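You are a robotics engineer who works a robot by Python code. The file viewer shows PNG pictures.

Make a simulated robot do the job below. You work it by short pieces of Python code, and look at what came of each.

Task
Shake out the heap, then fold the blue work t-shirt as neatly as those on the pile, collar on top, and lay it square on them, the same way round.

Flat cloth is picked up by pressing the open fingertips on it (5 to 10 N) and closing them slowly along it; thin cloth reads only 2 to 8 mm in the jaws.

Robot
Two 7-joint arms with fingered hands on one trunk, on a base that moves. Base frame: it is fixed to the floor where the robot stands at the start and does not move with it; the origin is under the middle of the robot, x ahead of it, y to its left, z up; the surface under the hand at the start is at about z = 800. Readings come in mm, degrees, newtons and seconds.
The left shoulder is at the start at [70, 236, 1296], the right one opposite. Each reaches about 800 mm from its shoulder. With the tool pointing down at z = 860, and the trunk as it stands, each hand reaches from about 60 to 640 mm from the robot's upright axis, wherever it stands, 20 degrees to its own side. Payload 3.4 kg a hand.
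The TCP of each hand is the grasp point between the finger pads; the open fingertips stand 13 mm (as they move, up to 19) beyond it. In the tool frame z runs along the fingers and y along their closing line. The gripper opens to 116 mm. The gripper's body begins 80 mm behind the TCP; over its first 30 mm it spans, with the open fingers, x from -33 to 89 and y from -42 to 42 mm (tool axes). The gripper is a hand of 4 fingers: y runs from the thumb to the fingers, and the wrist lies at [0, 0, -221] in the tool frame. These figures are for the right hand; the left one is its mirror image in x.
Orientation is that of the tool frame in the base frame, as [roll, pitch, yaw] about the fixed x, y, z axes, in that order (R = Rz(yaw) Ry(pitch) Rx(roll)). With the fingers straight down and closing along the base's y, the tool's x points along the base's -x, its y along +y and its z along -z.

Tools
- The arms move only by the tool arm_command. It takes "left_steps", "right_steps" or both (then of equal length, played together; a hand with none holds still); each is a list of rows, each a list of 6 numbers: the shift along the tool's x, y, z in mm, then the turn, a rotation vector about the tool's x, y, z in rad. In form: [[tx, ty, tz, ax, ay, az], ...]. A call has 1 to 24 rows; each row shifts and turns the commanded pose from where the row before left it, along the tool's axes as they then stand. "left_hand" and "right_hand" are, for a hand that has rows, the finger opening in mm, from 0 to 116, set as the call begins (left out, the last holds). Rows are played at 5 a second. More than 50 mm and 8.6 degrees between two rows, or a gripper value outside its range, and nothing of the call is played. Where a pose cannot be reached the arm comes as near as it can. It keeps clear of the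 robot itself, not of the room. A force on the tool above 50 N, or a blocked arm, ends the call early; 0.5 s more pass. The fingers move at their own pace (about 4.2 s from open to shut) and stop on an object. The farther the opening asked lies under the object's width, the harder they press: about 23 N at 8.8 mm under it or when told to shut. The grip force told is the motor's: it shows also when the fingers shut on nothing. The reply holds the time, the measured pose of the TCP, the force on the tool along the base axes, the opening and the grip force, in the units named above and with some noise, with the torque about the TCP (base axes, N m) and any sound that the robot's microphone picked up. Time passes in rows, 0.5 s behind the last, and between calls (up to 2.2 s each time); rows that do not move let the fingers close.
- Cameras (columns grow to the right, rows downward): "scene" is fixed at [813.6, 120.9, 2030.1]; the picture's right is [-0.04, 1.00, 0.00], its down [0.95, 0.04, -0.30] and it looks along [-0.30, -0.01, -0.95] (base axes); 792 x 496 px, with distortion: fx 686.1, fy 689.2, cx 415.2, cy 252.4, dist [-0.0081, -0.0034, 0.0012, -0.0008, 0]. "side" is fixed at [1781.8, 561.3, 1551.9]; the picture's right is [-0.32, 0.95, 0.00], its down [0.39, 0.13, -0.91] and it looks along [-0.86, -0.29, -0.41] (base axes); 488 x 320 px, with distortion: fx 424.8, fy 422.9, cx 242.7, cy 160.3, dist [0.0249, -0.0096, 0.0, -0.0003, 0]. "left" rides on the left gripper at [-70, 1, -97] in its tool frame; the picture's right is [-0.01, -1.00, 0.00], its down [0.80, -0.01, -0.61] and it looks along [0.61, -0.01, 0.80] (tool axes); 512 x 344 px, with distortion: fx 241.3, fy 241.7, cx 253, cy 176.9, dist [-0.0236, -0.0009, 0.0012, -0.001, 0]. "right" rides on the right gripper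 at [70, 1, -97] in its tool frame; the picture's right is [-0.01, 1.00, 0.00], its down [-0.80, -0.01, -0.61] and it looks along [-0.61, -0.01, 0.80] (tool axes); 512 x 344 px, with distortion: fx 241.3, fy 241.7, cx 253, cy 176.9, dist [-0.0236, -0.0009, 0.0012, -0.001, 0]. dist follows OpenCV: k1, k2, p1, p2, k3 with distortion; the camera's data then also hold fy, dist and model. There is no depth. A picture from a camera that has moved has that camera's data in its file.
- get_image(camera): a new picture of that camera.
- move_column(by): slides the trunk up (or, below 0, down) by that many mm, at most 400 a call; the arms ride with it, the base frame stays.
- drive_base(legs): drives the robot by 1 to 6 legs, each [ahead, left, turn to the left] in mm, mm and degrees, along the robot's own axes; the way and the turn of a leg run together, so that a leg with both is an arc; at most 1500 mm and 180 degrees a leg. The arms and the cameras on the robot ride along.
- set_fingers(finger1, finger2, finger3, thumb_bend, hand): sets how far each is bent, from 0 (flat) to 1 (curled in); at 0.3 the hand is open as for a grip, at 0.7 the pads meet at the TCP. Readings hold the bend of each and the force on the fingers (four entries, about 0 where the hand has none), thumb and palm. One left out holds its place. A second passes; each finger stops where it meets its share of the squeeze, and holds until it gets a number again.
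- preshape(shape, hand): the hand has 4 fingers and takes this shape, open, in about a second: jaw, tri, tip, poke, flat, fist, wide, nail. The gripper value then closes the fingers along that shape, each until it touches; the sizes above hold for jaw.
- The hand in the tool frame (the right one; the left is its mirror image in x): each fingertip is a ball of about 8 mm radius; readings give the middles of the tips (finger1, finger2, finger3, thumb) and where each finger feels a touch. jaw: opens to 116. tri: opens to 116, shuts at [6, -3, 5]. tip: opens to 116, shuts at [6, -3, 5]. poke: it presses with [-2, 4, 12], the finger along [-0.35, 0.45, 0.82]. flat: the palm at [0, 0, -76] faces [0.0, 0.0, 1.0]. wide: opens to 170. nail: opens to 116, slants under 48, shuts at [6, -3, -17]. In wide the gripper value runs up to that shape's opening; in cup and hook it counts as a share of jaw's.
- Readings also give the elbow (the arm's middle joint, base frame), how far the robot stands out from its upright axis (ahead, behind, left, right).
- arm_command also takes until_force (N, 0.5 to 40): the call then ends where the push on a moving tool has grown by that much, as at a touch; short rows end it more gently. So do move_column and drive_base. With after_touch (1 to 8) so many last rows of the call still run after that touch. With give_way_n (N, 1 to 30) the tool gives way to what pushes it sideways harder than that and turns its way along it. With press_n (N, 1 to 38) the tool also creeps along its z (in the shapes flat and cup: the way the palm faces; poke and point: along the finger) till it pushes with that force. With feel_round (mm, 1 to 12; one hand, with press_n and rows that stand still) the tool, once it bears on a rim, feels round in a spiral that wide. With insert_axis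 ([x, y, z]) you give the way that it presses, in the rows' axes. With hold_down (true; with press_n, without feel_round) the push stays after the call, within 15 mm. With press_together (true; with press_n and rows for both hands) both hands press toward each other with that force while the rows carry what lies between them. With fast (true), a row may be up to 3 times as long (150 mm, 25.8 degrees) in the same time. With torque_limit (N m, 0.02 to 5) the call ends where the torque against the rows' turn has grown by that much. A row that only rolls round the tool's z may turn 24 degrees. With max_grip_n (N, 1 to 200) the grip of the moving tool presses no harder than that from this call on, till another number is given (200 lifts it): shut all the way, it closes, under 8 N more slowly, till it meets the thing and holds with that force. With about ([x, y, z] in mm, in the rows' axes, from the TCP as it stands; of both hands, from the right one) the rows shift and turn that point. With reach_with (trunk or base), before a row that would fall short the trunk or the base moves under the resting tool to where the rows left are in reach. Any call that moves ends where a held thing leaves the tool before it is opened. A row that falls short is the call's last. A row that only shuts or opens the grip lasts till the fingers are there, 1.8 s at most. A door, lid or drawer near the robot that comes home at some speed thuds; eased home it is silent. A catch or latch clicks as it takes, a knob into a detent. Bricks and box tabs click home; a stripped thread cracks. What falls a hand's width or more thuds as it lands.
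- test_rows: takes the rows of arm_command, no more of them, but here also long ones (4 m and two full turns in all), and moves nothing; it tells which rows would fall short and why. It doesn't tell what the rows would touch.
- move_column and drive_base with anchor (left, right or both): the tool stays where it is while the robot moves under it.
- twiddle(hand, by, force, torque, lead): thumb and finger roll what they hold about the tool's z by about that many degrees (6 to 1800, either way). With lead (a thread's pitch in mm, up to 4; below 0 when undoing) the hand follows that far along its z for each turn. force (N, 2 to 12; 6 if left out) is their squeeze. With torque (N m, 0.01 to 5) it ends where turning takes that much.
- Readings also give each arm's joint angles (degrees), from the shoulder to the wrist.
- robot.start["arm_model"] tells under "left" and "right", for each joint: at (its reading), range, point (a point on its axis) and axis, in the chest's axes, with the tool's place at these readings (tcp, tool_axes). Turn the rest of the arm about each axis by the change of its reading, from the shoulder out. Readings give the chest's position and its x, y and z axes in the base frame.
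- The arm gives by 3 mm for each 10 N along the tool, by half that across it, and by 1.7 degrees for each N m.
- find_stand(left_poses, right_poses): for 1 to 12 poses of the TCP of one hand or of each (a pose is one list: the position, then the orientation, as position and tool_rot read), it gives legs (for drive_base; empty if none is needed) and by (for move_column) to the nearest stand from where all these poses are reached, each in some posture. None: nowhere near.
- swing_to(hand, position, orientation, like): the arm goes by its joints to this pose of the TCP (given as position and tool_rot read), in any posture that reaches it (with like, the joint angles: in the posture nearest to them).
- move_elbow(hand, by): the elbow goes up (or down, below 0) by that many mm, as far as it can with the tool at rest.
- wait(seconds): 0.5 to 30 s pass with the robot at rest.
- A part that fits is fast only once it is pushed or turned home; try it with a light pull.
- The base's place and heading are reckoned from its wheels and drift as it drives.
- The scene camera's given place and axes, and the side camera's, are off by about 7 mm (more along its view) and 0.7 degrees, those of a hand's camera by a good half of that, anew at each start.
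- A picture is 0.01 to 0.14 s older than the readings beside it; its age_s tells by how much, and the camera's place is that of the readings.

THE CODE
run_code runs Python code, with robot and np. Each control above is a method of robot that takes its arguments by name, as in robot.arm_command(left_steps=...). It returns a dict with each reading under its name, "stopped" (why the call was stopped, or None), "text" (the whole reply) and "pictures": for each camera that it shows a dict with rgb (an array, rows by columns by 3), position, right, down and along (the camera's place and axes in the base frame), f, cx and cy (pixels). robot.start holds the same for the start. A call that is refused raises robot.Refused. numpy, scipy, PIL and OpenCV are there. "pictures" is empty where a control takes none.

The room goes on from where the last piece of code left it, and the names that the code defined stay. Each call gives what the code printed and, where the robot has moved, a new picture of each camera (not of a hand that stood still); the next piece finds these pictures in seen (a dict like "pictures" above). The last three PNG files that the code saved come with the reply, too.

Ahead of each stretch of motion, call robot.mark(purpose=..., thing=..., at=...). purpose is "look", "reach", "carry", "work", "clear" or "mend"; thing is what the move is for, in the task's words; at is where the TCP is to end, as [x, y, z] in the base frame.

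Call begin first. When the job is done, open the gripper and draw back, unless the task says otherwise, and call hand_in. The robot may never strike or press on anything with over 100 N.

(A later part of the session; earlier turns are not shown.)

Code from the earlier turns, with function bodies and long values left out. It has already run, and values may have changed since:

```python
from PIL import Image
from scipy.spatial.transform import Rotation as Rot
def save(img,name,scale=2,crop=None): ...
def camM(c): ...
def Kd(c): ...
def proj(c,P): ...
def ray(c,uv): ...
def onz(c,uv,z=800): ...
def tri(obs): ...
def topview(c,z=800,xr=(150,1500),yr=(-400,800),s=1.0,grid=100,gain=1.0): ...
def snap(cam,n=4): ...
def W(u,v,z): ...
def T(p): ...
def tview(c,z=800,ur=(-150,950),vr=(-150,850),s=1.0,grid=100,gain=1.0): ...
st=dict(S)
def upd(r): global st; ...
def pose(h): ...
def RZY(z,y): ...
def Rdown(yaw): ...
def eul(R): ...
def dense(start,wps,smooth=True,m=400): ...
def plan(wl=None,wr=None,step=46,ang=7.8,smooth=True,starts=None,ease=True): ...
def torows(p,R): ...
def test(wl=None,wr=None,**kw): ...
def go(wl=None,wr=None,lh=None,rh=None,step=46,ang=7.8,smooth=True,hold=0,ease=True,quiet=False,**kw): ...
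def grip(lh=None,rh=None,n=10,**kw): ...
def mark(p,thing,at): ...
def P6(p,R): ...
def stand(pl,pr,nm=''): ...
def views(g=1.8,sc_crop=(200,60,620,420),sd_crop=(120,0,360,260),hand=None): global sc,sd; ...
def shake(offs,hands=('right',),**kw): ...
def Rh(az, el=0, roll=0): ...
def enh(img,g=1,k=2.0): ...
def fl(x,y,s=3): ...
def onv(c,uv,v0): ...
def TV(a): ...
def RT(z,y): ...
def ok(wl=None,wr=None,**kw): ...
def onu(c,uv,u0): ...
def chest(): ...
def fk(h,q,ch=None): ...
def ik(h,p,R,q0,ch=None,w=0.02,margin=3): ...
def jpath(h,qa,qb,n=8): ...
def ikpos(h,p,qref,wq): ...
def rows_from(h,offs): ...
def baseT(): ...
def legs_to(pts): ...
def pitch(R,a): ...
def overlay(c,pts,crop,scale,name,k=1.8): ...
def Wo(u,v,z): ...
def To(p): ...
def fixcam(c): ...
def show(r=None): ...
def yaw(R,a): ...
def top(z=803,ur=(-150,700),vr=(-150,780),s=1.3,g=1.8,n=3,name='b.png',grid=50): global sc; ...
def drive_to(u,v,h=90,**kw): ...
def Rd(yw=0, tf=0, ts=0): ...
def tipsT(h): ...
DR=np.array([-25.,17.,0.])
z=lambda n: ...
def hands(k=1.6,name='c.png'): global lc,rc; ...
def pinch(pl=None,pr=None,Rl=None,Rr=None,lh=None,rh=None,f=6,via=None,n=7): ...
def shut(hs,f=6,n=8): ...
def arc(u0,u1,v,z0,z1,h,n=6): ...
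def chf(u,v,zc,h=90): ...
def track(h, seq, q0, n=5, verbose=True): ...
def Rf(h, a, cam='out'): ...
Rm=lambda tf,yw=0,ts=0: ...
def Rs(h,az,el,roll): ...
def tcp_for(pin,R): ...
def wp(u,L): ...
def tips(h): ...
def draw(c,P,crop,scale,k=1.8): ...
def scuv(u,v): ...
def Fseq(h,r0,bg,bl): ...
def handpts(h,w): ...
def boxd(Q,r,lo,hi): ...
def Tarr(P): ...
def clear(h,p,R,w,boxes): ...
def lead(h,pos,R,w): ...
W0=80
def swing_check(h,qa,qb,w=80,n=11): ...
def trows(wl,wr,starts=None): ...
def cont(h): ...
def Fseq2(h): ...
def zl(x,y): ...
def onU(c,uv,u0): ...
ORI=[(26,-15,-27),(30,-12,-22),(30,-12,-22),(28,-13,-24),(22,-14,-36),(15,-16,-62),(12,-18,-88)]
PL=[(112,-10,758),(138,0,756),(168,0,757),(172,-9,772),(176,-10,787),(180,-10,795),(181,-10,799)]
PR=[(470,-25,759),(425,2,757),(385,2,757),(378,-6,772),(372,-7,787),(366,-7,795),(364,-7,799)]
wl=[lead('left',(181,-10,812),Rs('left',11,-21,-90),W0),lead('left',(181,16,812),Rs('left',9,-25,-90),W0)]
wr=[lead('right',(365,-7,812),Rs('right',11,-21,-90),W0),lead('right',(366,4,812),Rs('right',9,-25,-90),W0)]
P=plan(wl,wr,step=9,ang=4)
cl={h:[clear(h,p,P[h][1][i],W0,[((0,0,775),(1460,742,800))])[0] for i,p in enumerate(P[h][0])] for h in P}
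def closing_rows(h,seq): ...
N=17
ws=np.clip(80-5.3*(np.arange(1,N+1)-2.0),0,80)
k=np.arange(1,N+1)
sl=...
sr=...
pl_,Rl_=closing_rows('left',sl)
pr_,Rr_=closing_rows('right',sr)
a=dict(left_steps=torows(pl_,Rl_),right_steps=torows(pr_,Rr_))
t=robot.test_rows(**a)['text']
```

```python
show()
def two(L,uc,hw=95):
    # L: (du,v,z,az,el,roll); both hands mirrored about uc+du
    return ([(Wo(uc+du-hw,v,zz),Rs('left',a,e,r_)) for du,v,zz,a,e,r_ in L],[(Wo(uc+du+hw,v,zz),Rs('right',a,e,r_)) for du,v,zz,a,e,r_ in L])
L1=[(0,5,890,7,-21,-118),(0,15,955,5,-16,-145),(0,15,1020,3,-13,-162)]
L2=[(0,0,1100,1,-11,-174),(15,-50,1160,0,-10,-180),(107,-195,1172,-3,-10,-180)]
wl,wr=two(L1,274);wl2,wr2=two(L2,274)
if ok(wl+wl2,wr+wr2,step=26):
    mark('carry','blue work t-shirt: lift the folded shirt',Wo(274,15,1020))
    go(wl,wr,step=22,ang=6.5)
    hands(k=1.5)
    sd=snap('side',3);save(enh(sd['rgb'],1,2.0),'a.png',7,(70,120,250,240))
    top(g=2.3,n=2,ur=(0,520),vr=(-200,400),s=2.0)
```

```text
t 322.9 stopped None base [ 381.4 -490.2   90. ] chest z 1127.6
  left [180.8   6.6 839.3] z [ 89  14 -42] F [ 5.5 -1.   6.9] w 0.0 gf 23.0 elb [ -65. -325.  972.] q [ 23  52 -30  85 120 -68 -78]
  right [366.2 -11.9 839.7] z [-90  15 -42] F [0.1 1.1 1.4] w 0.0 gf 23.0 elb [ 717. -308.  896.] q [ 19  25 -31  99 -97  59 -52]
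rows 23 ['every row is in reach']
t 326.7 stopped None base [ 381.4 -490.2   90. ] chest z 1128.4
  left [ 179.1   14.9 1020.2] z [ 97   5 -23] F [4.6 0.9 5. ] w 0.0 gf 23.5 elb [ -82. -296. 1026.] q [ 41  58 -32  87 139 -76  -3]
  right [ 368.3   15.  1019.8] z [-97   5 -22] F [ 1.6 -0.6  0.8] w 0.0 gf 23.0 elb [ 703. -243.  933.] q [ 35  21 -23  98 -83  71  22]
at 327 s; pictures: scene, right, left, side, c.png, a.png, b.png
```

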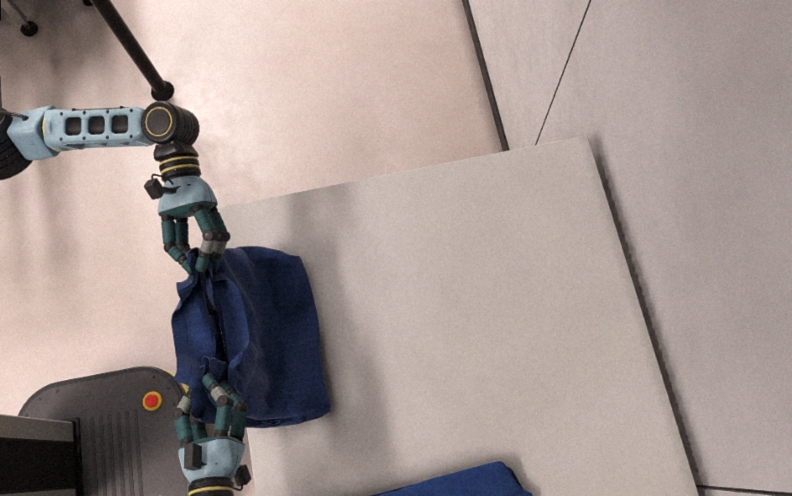

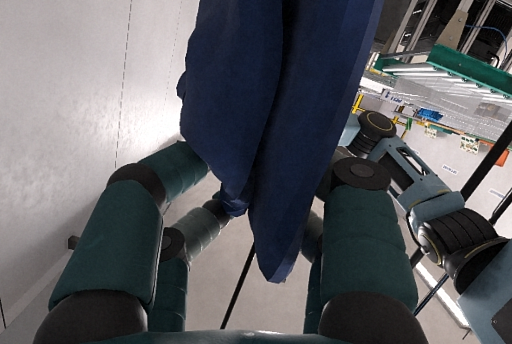

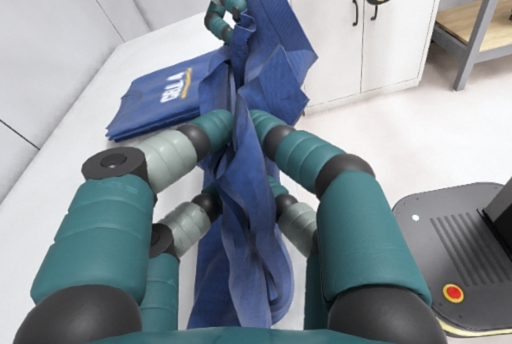

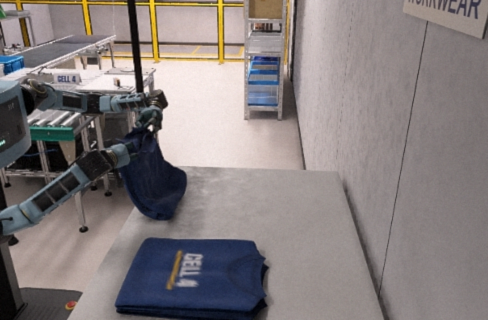

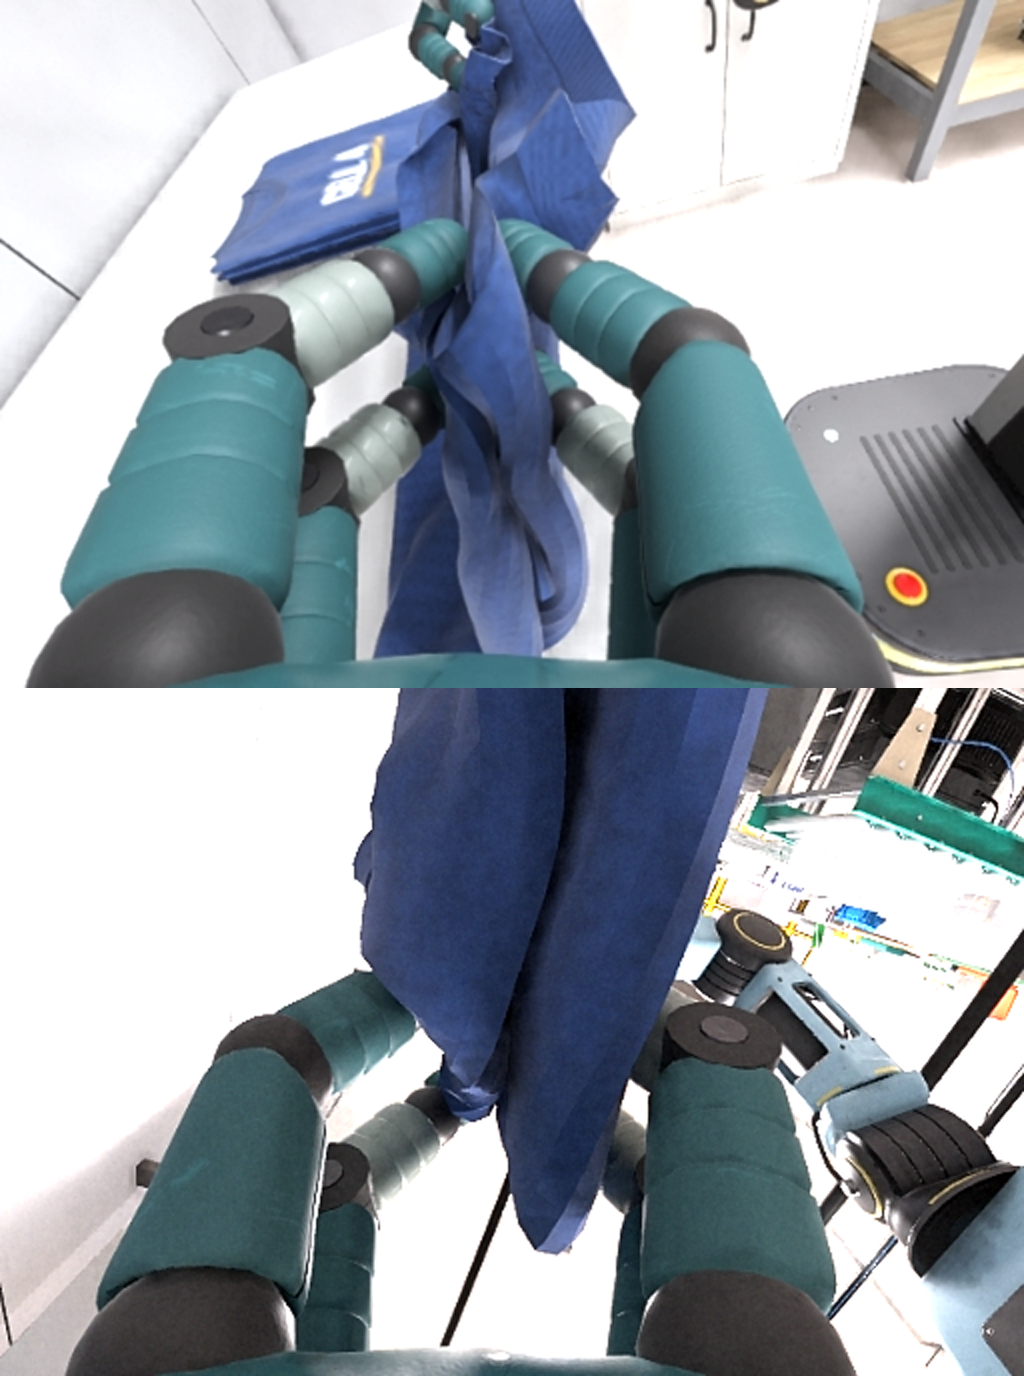

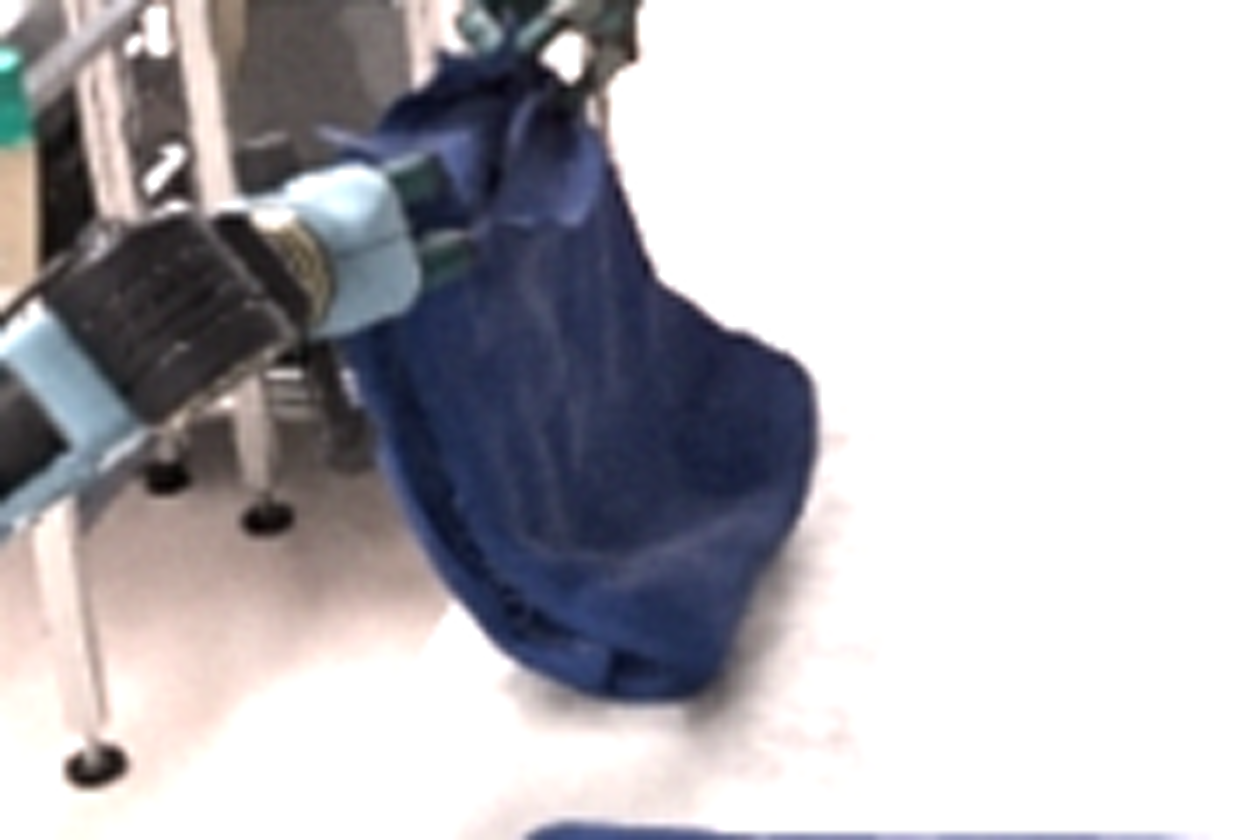

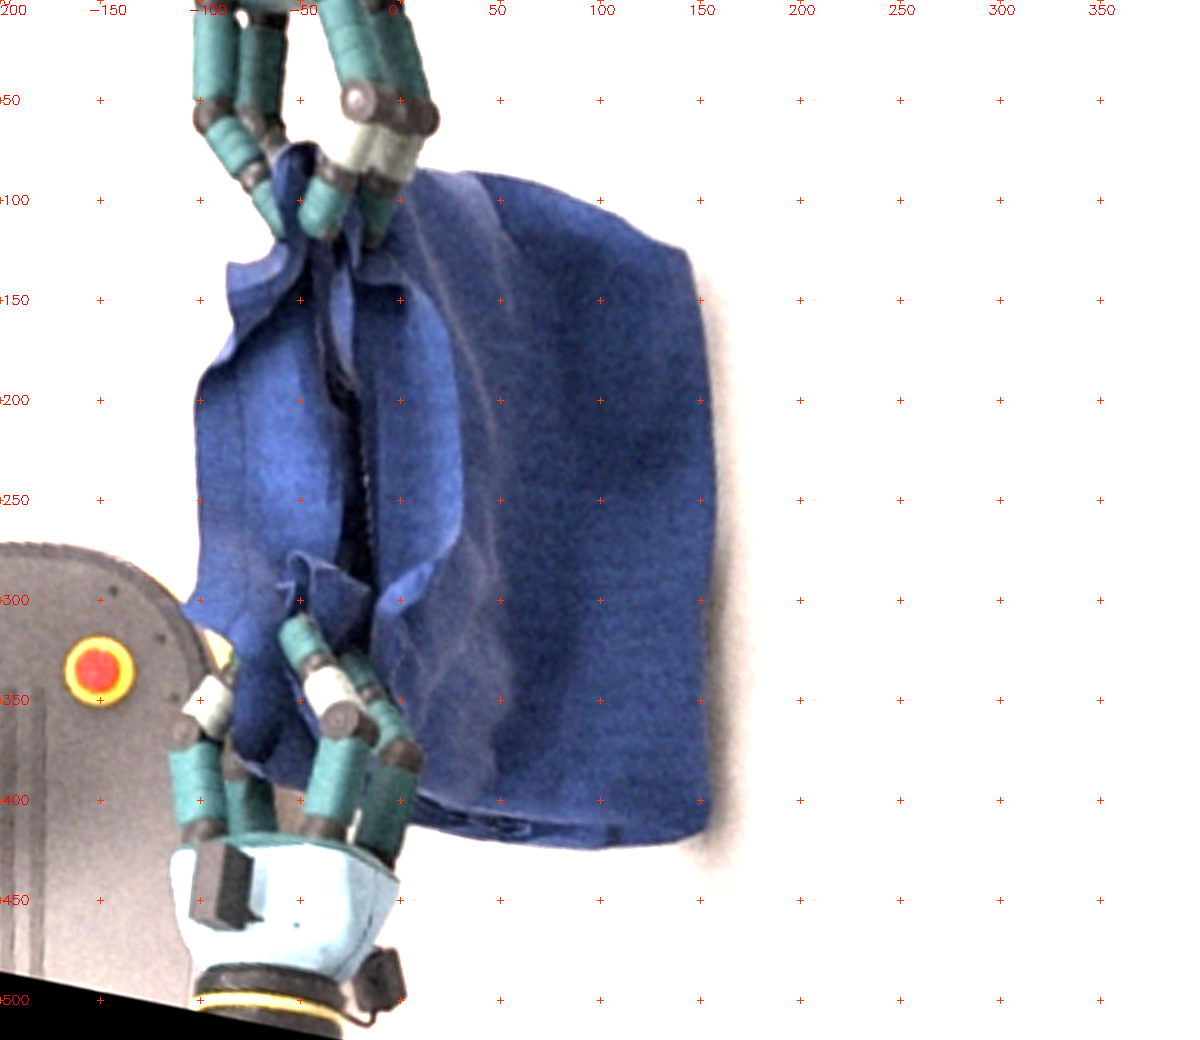

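```python
L2=[(0,5,1100,1,-11,-176),(15,-50,1162,0,-10,-184),(107,-200,1175,-3,-10,-184)]
wl,wr=two(L2,274,hw=98)
if ok(wl,wr,step=28):
    mark('carry','blue work t-shirt: to the pile',Wo(704,120,1175))
    go(wl,wr,step=28,ang=6.5)
    hands(k=1.5)
    sd=snap('side',3);save(enh(sd['rgb'],1,2.0),'a.png',5,(20,40,280,260))
```

```text
rows 14 ['every row is in reach']
t 330.4 stopped None base [ 381.4 -490.2   90. ] chest z 1127.9
  left [ 283.7 -199.9 1175.3] z [ 98  -5 -18] F [4.1 1.2 4.2] w 0.0 gf 23.0 elb [-107. -358. 1027.] q [ 17  64  11 140 142 -61  58]
  right [ 478.8 -200.7 1175. ] z [-98  -5 -18] F [ 1.6 -1.   0.6] w 0.0 gf 22.9 elb [ 783. -301.  943.] q [ 24  37  14 140 -56  81  77]
at 332 s; pictures: scene, right, left, side, c.png, a.png
```

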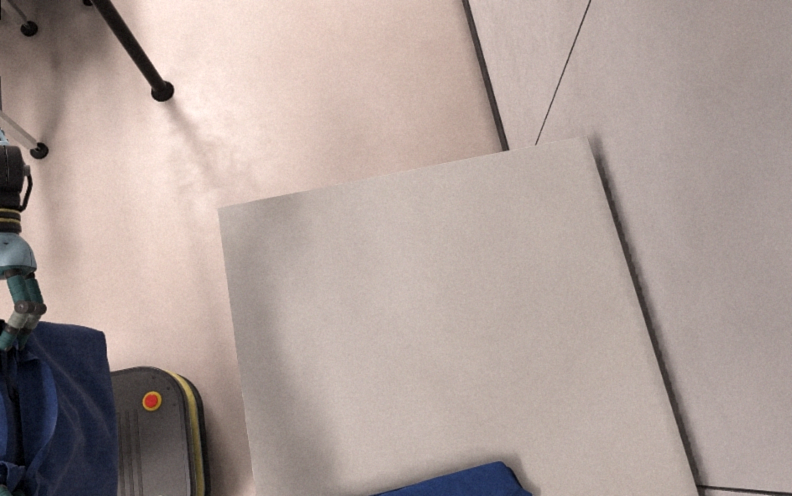

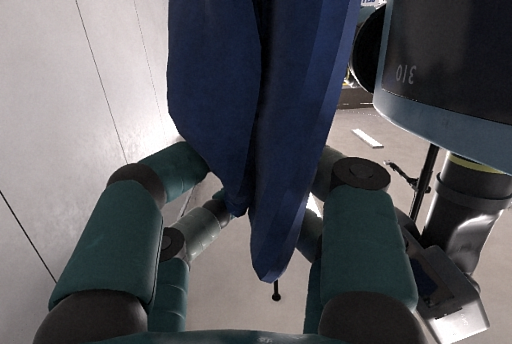

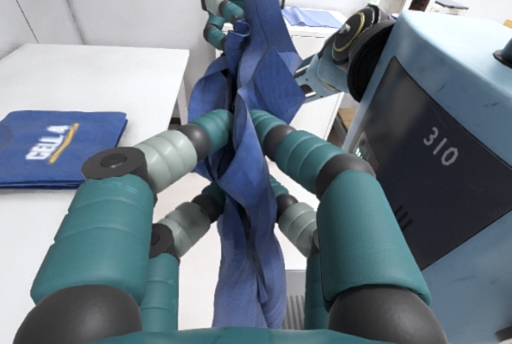

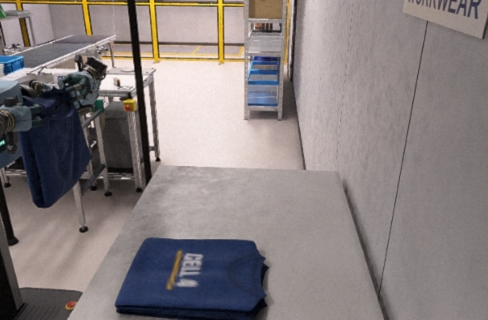

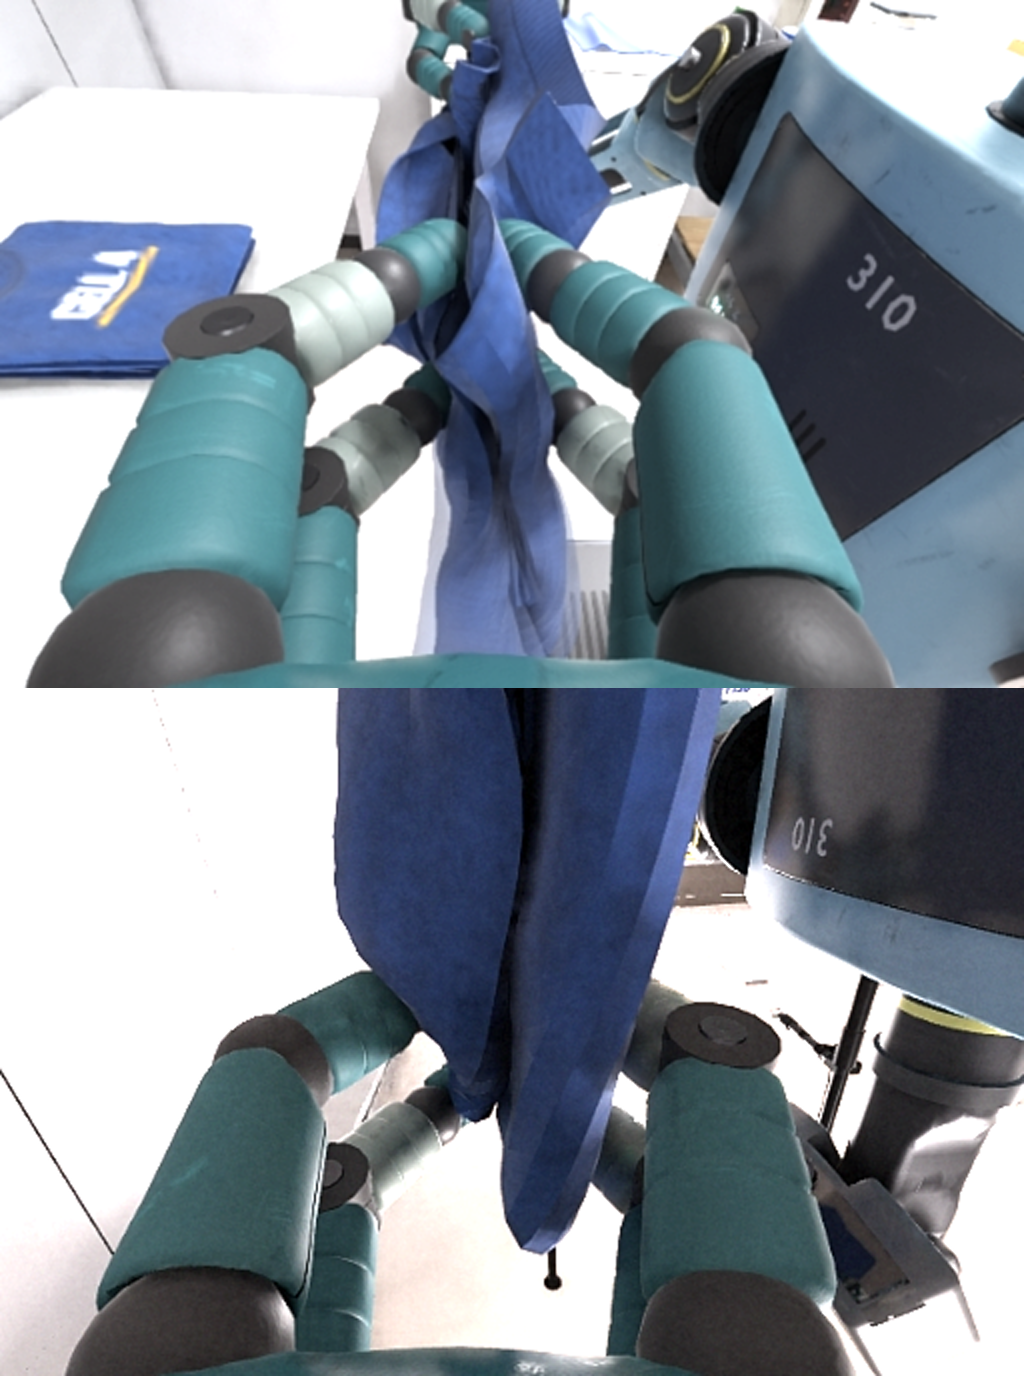

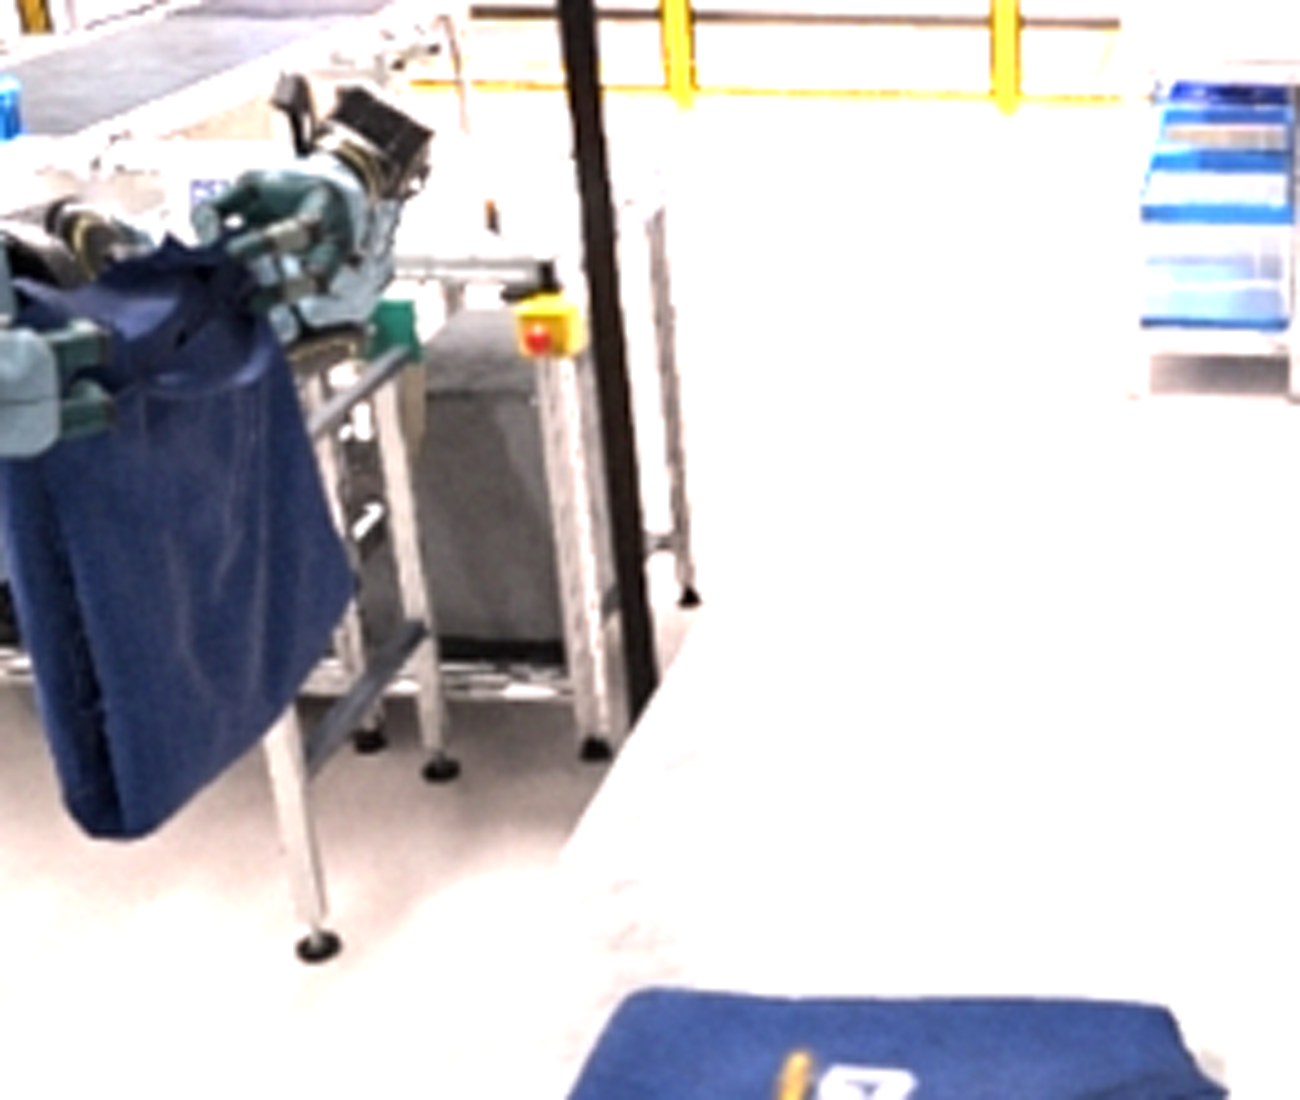

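```python
sc=snap('scene',3);sd=snap('side',3);lc=fixcam(snap('left',4))
lc0=lc
Image.fromarray(tview(lc,832,(500,920),(40,500),s=2.2,grid=50,gain=1.0)).save('b.png')
p,e=tri([(sc,np.array([(104,331.)])),(sd,np.array([(90.5,157.)]))]);print('bottom left corner',T(p),e)
print('bottom right',onU(sd,(45,207.5),520))
print('pile NR',[T(p) for p in onz(lc,np.array([(125,114),(11,111),(0,186),(80,186)],float),832)])
print('table corners',[T(p) for p in onz(lc,np.array([(189,49.5),(27,44),(168,128)],float),800)])
```

```text
bottom left corner [ 232.1 -180.9  929.4] [8.27737581607444, 8.277375816074468]
bottom right [ 520. -215.  889.]
pile NR [array([835.1, 140.2, 832. ]), array([831.8, 467.7, 832. ]), array([548.6, 316.4, 832. ]), array([553.3, 148.2, 832. ])]
table corners [array([1448.4,   44.2,  800. ]), array([1423.6,  785.3,  800. ]), array([816.3,  15.7, 800. ])]
at 332 s; pictures: b.png
```

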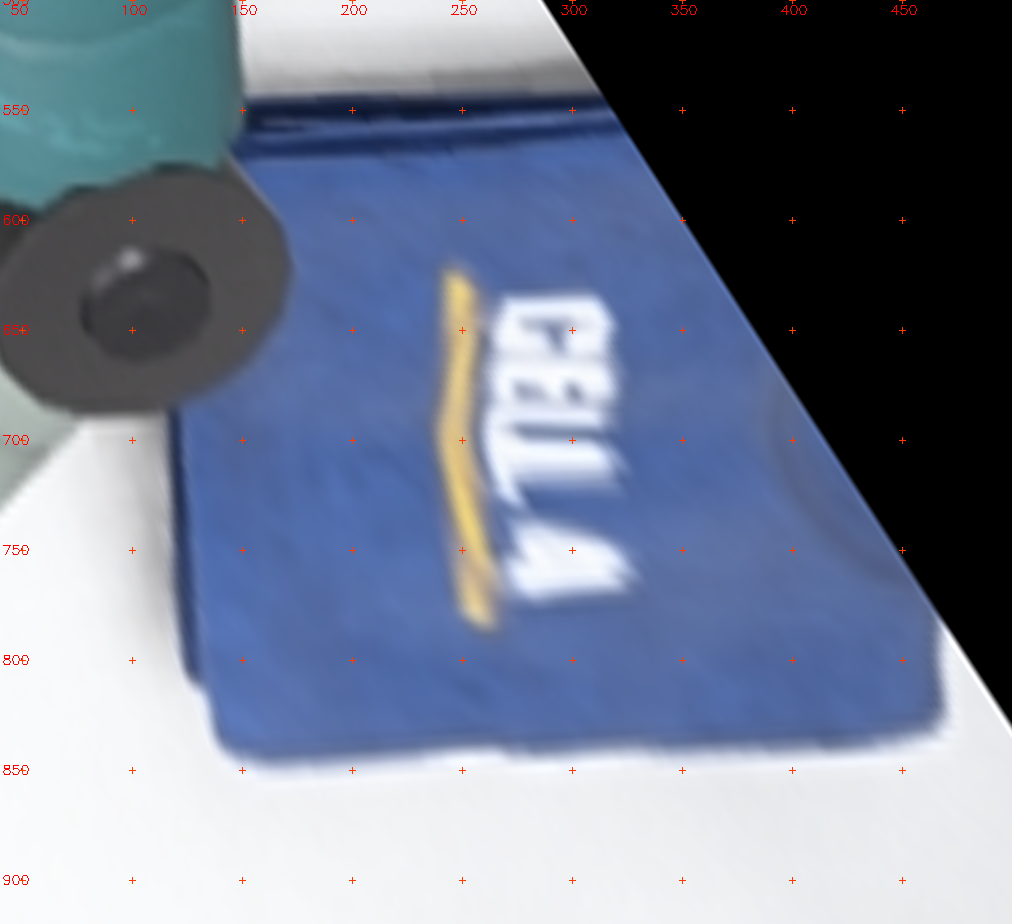

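```python
mark('carry','blue work t-shirt: to the pile',Wo(709,118,1175))
drive_to(724,-172,93)
r=upd(robot.wait(seconds=0.8))
sc=snap('scene',3);sd=snap('side',4);lc=fixcam(snap('left',4));rc=fixcam(snap('right',2))
save(enh(sd['rgb'],1,1.8),'a.png',4,(20,40,330,320))
Image.fromarray(tview(lc,832,(500,920),(-40,500),s=2.0,grid=50,gain=1.0)).save('b.png')
save(lc['rgb'],'c.png',2.5)
```

```text
t 335.5 stopped None base [ 734.5 -166.9   93.3] chest z 1127.9
  left [ 626.2  117.5 1174.9] z [ 98   1 -18] F [4.3 1.3 4.1] w 0.0 gf 22.9 elb [ 245.  -62. 1027.] q [ 17  64  11 140 142 -61  58]
  right [ 821.5  127.7 1174.5] z [-98 -10 -18] F [ 2.2 -1.7  0.4] w 0.0 gf 23.2 elb [1130.   43.  943.] q [ 24  37  14 140 -56  81  76]
at 337 s; pictures: scene, right, left, side, a.png, b.png, c.png
```

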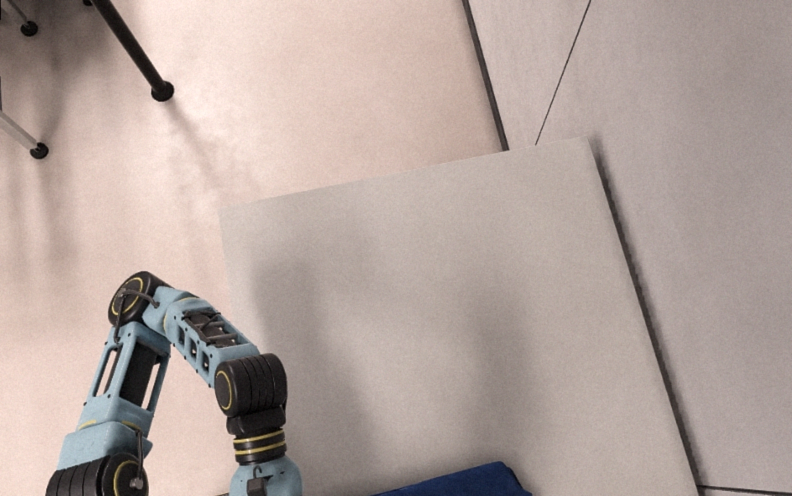

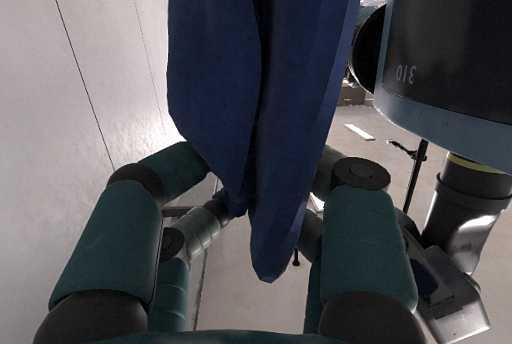

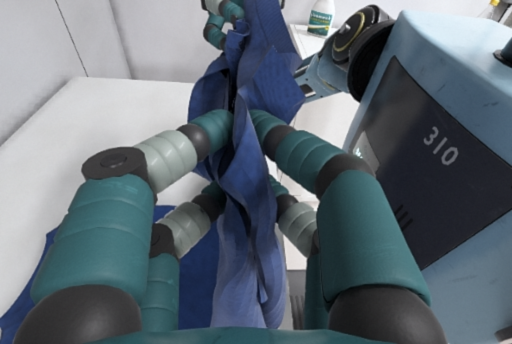

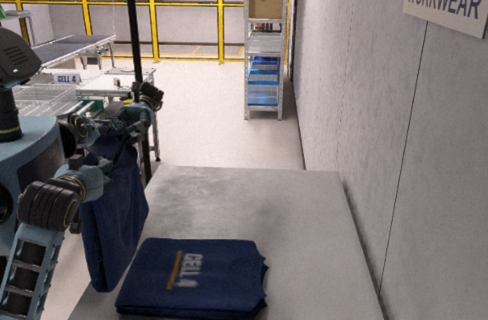

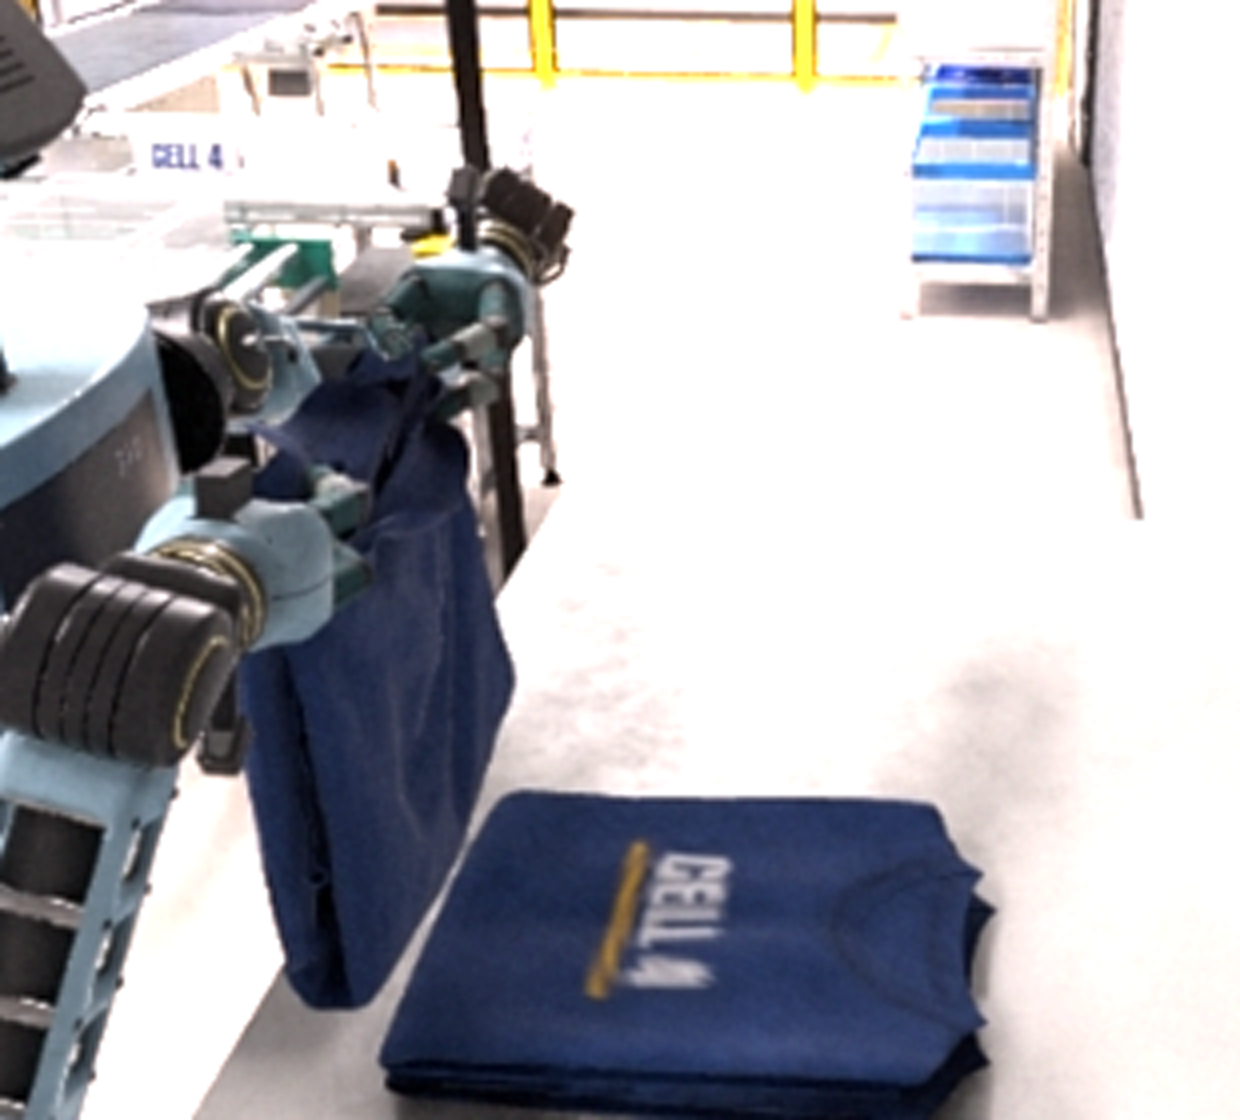

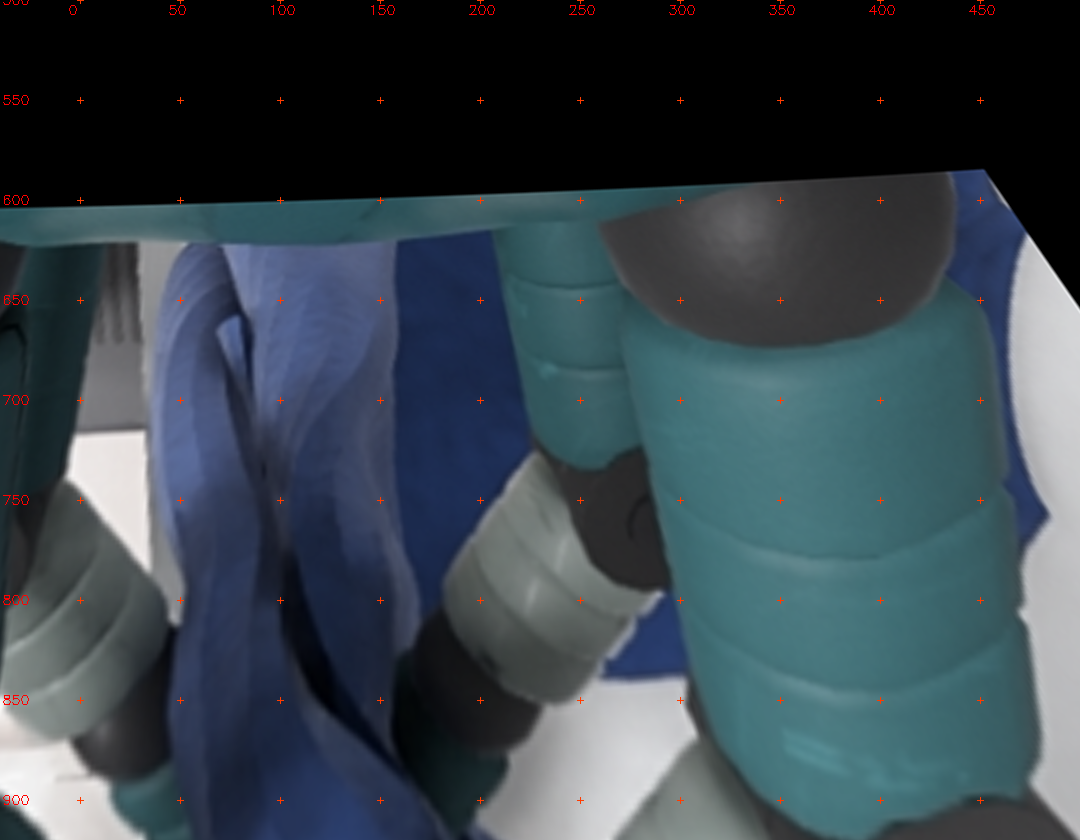

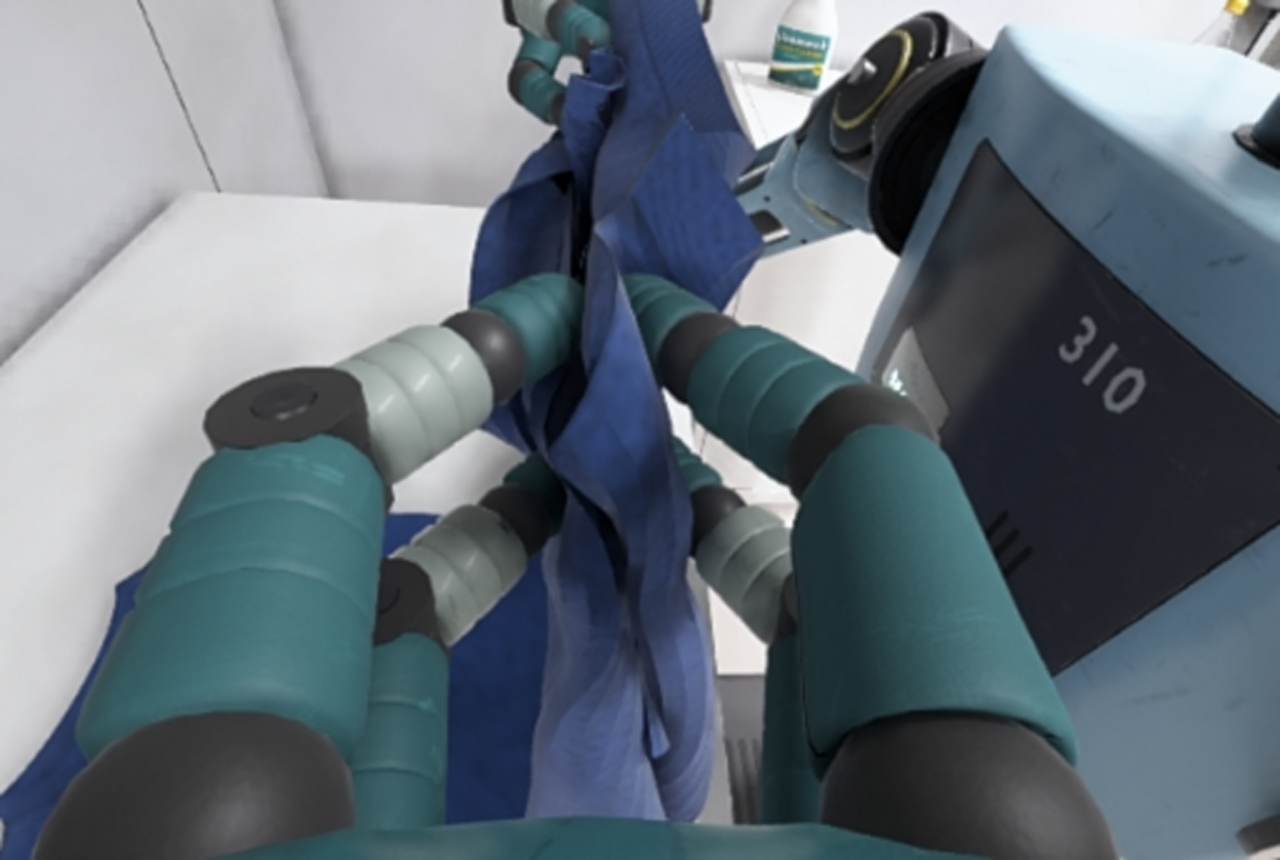

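```python
sd=snap('side',6);sc=snap('scene',4)
def Tside(uv,zz): return np.round(T(onz(sd,np.array([uv],float),zz)[0]),1)
print('pile top corners (side cam)',[Tside(p,834) for p in ((115.5,304),(147,238),(253,241),(250,311),(265,259),(265.5,295.5))])
print('bottom right',[onU(sd,(103.5,291.5),u) for u in (850,865,880)],'bottom left',[onU(sd,(146,212),u) for u in (570,585)])
P=np.vstack([tips('left'),tips('right'),[pose('right')[0]+TV(DR)+pose('right')[1].apply(x) for x in ([0,0,-221],[-50,0,-100])],[pose('left')[0]+TV(DR)+pose('left')[1].apply(x) for x in ([0,0,-221],[-70,0,-97])]])
Image.fromarray(draw(sd,P,(10,70,190,320),5)).save('a.png')
p,R=pose('left')
P2=[p+TV(DR)+R.apply(x) for x in ([0,0,-221],[0,0,-166],[0,0,-140],[-70,0,-97])]+[np.array(st['left_elbow'])+TV(DR)]
Image.fromarray(draw(sc,P2,(90,260,330,496),4,k=1.3)).save('b.png')
print('pile in left cam',[np.round(T(x),1) for x in onz(lc,np.array([(46.5,234),(0.5,318),(156,205),(173,206)],float),834)])
```

```text
pile top corners (side cam) [array([841.1, 115.2, 834. ]), array([574.1, 110.3, 834. ]), array([562.7, 418.8, 834. ]), array([836.9, 429.7, 834. ]), array([643. , 456.5, 834. ]), array([783.3, 463.2, 834. ])]
bottom right [array([850.,  96., 878.]), array([865., 104., 892.]), array([880., 112., 905.])] bottom left [array([570., 114., 920.]), array([585., 120., 929.])]
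pile in left cam [array([756.1, 481.4, 834. ]), array([615.6, 470.3, 834. ]), array([836.5, 300.1, 834. ]), array([836.5, 264.7, 834. ])]
at 337 s; pictures: a.png, b.png
```

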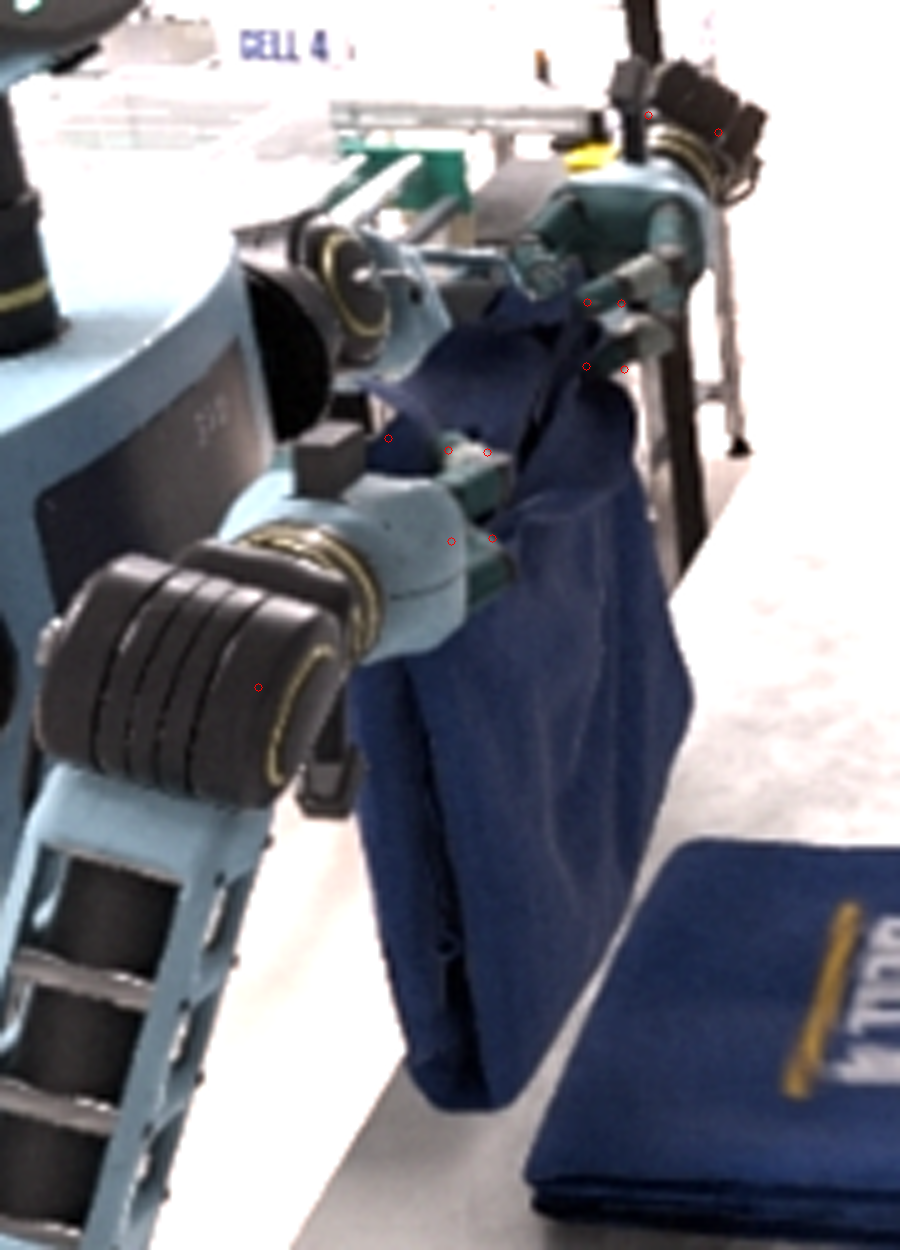

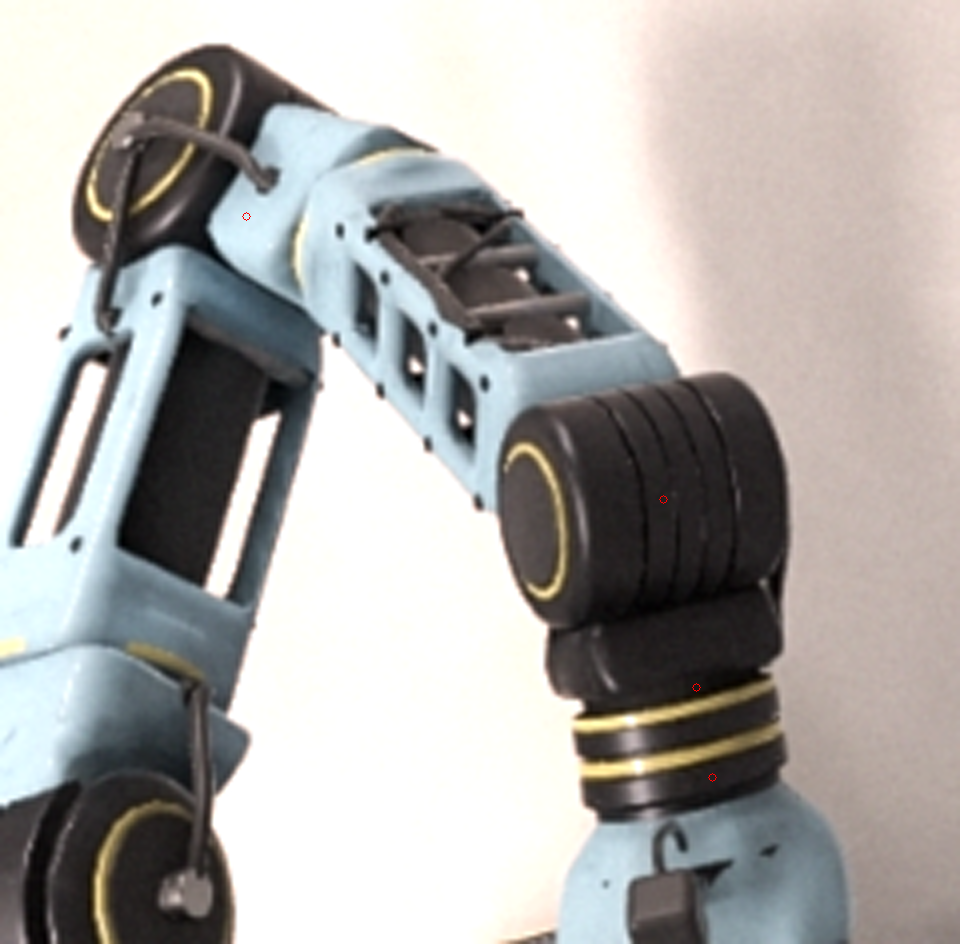

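```python
SK=3.3;PO=np.array([709.,133.]);PA=np.array([np.cos(np.radians(SK)),np.sin(np.radians(SK))]);PB=np.array([-PA[1],PA[0]])
def Wp(a,b,zz): return Wo(*(PO+a*PA+b*PB),zz)
def Tp(p): t=To(p);return np.round([(t[:2]-PO)@PA,(t[:2]-PO)@PB,t[2]],1)
def twoP(L,a0=-3,hw=98):
    return ([(Wp(a0-hw,b,zz),yaw(Rs('left',az,e,r_),SK)) for b,zz,az,e,r_ in L],[(Wp(a0+hw,b,zz),yaw(Rs('right',az,e,r_),SK)) for b,zz,az,e,r_ in L])
LA=[(8,1145,-3,-10,-184),(13,1127,-3,-10,-185),(36,1113,-3,-11,-188),(80,1087,-3,-13,-194),(135,1049,-3,-16,-203)]
LB=[(195,995,-4,-20,-216),(246,942,-4,-25,-233),(275,899,-5,-29,-250),(289,873,-5,-32,-266)]
wl,wr=twoP(LA);wl2,wr2=twoP(LB)
if ok(wl+wl2,wr+wr2,step=22):
    mark('carry','blue work t-shirt: lay it on the pile',Wp(0,289,873))
    go(wl,wr,step=16,ang=6)
    sd=snap('side',4);save(enh(sd['rgb'],1,1.8),'a.png',5,(70,100,330,320))
    hands(k=1.4)
```

```text
rows 22 ['every row is in reach']
t 340.2 stopped None base [ 734.6 -166.9   93.3] chest z 1128.5
  left [ 600.5  262.2 1049.2] z [ 96   0 -28] F [3.8 1.  3.3] w 0.0 gf 22.7 elb [279.  -1. 997.] q [ 33  52 -22 109 127 -73  56]
  right [ 795.8  272.8 1049. ] z [-96 -10 -28] F [ 1.8 -1.5  0.5] w 0.0 gf 22.9 elb [1107.   62.  940.] q [ 28  34 -10 111 -70  84  65]
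at 340 s; pictures: scene, right, left, side, a.png, c.png
```

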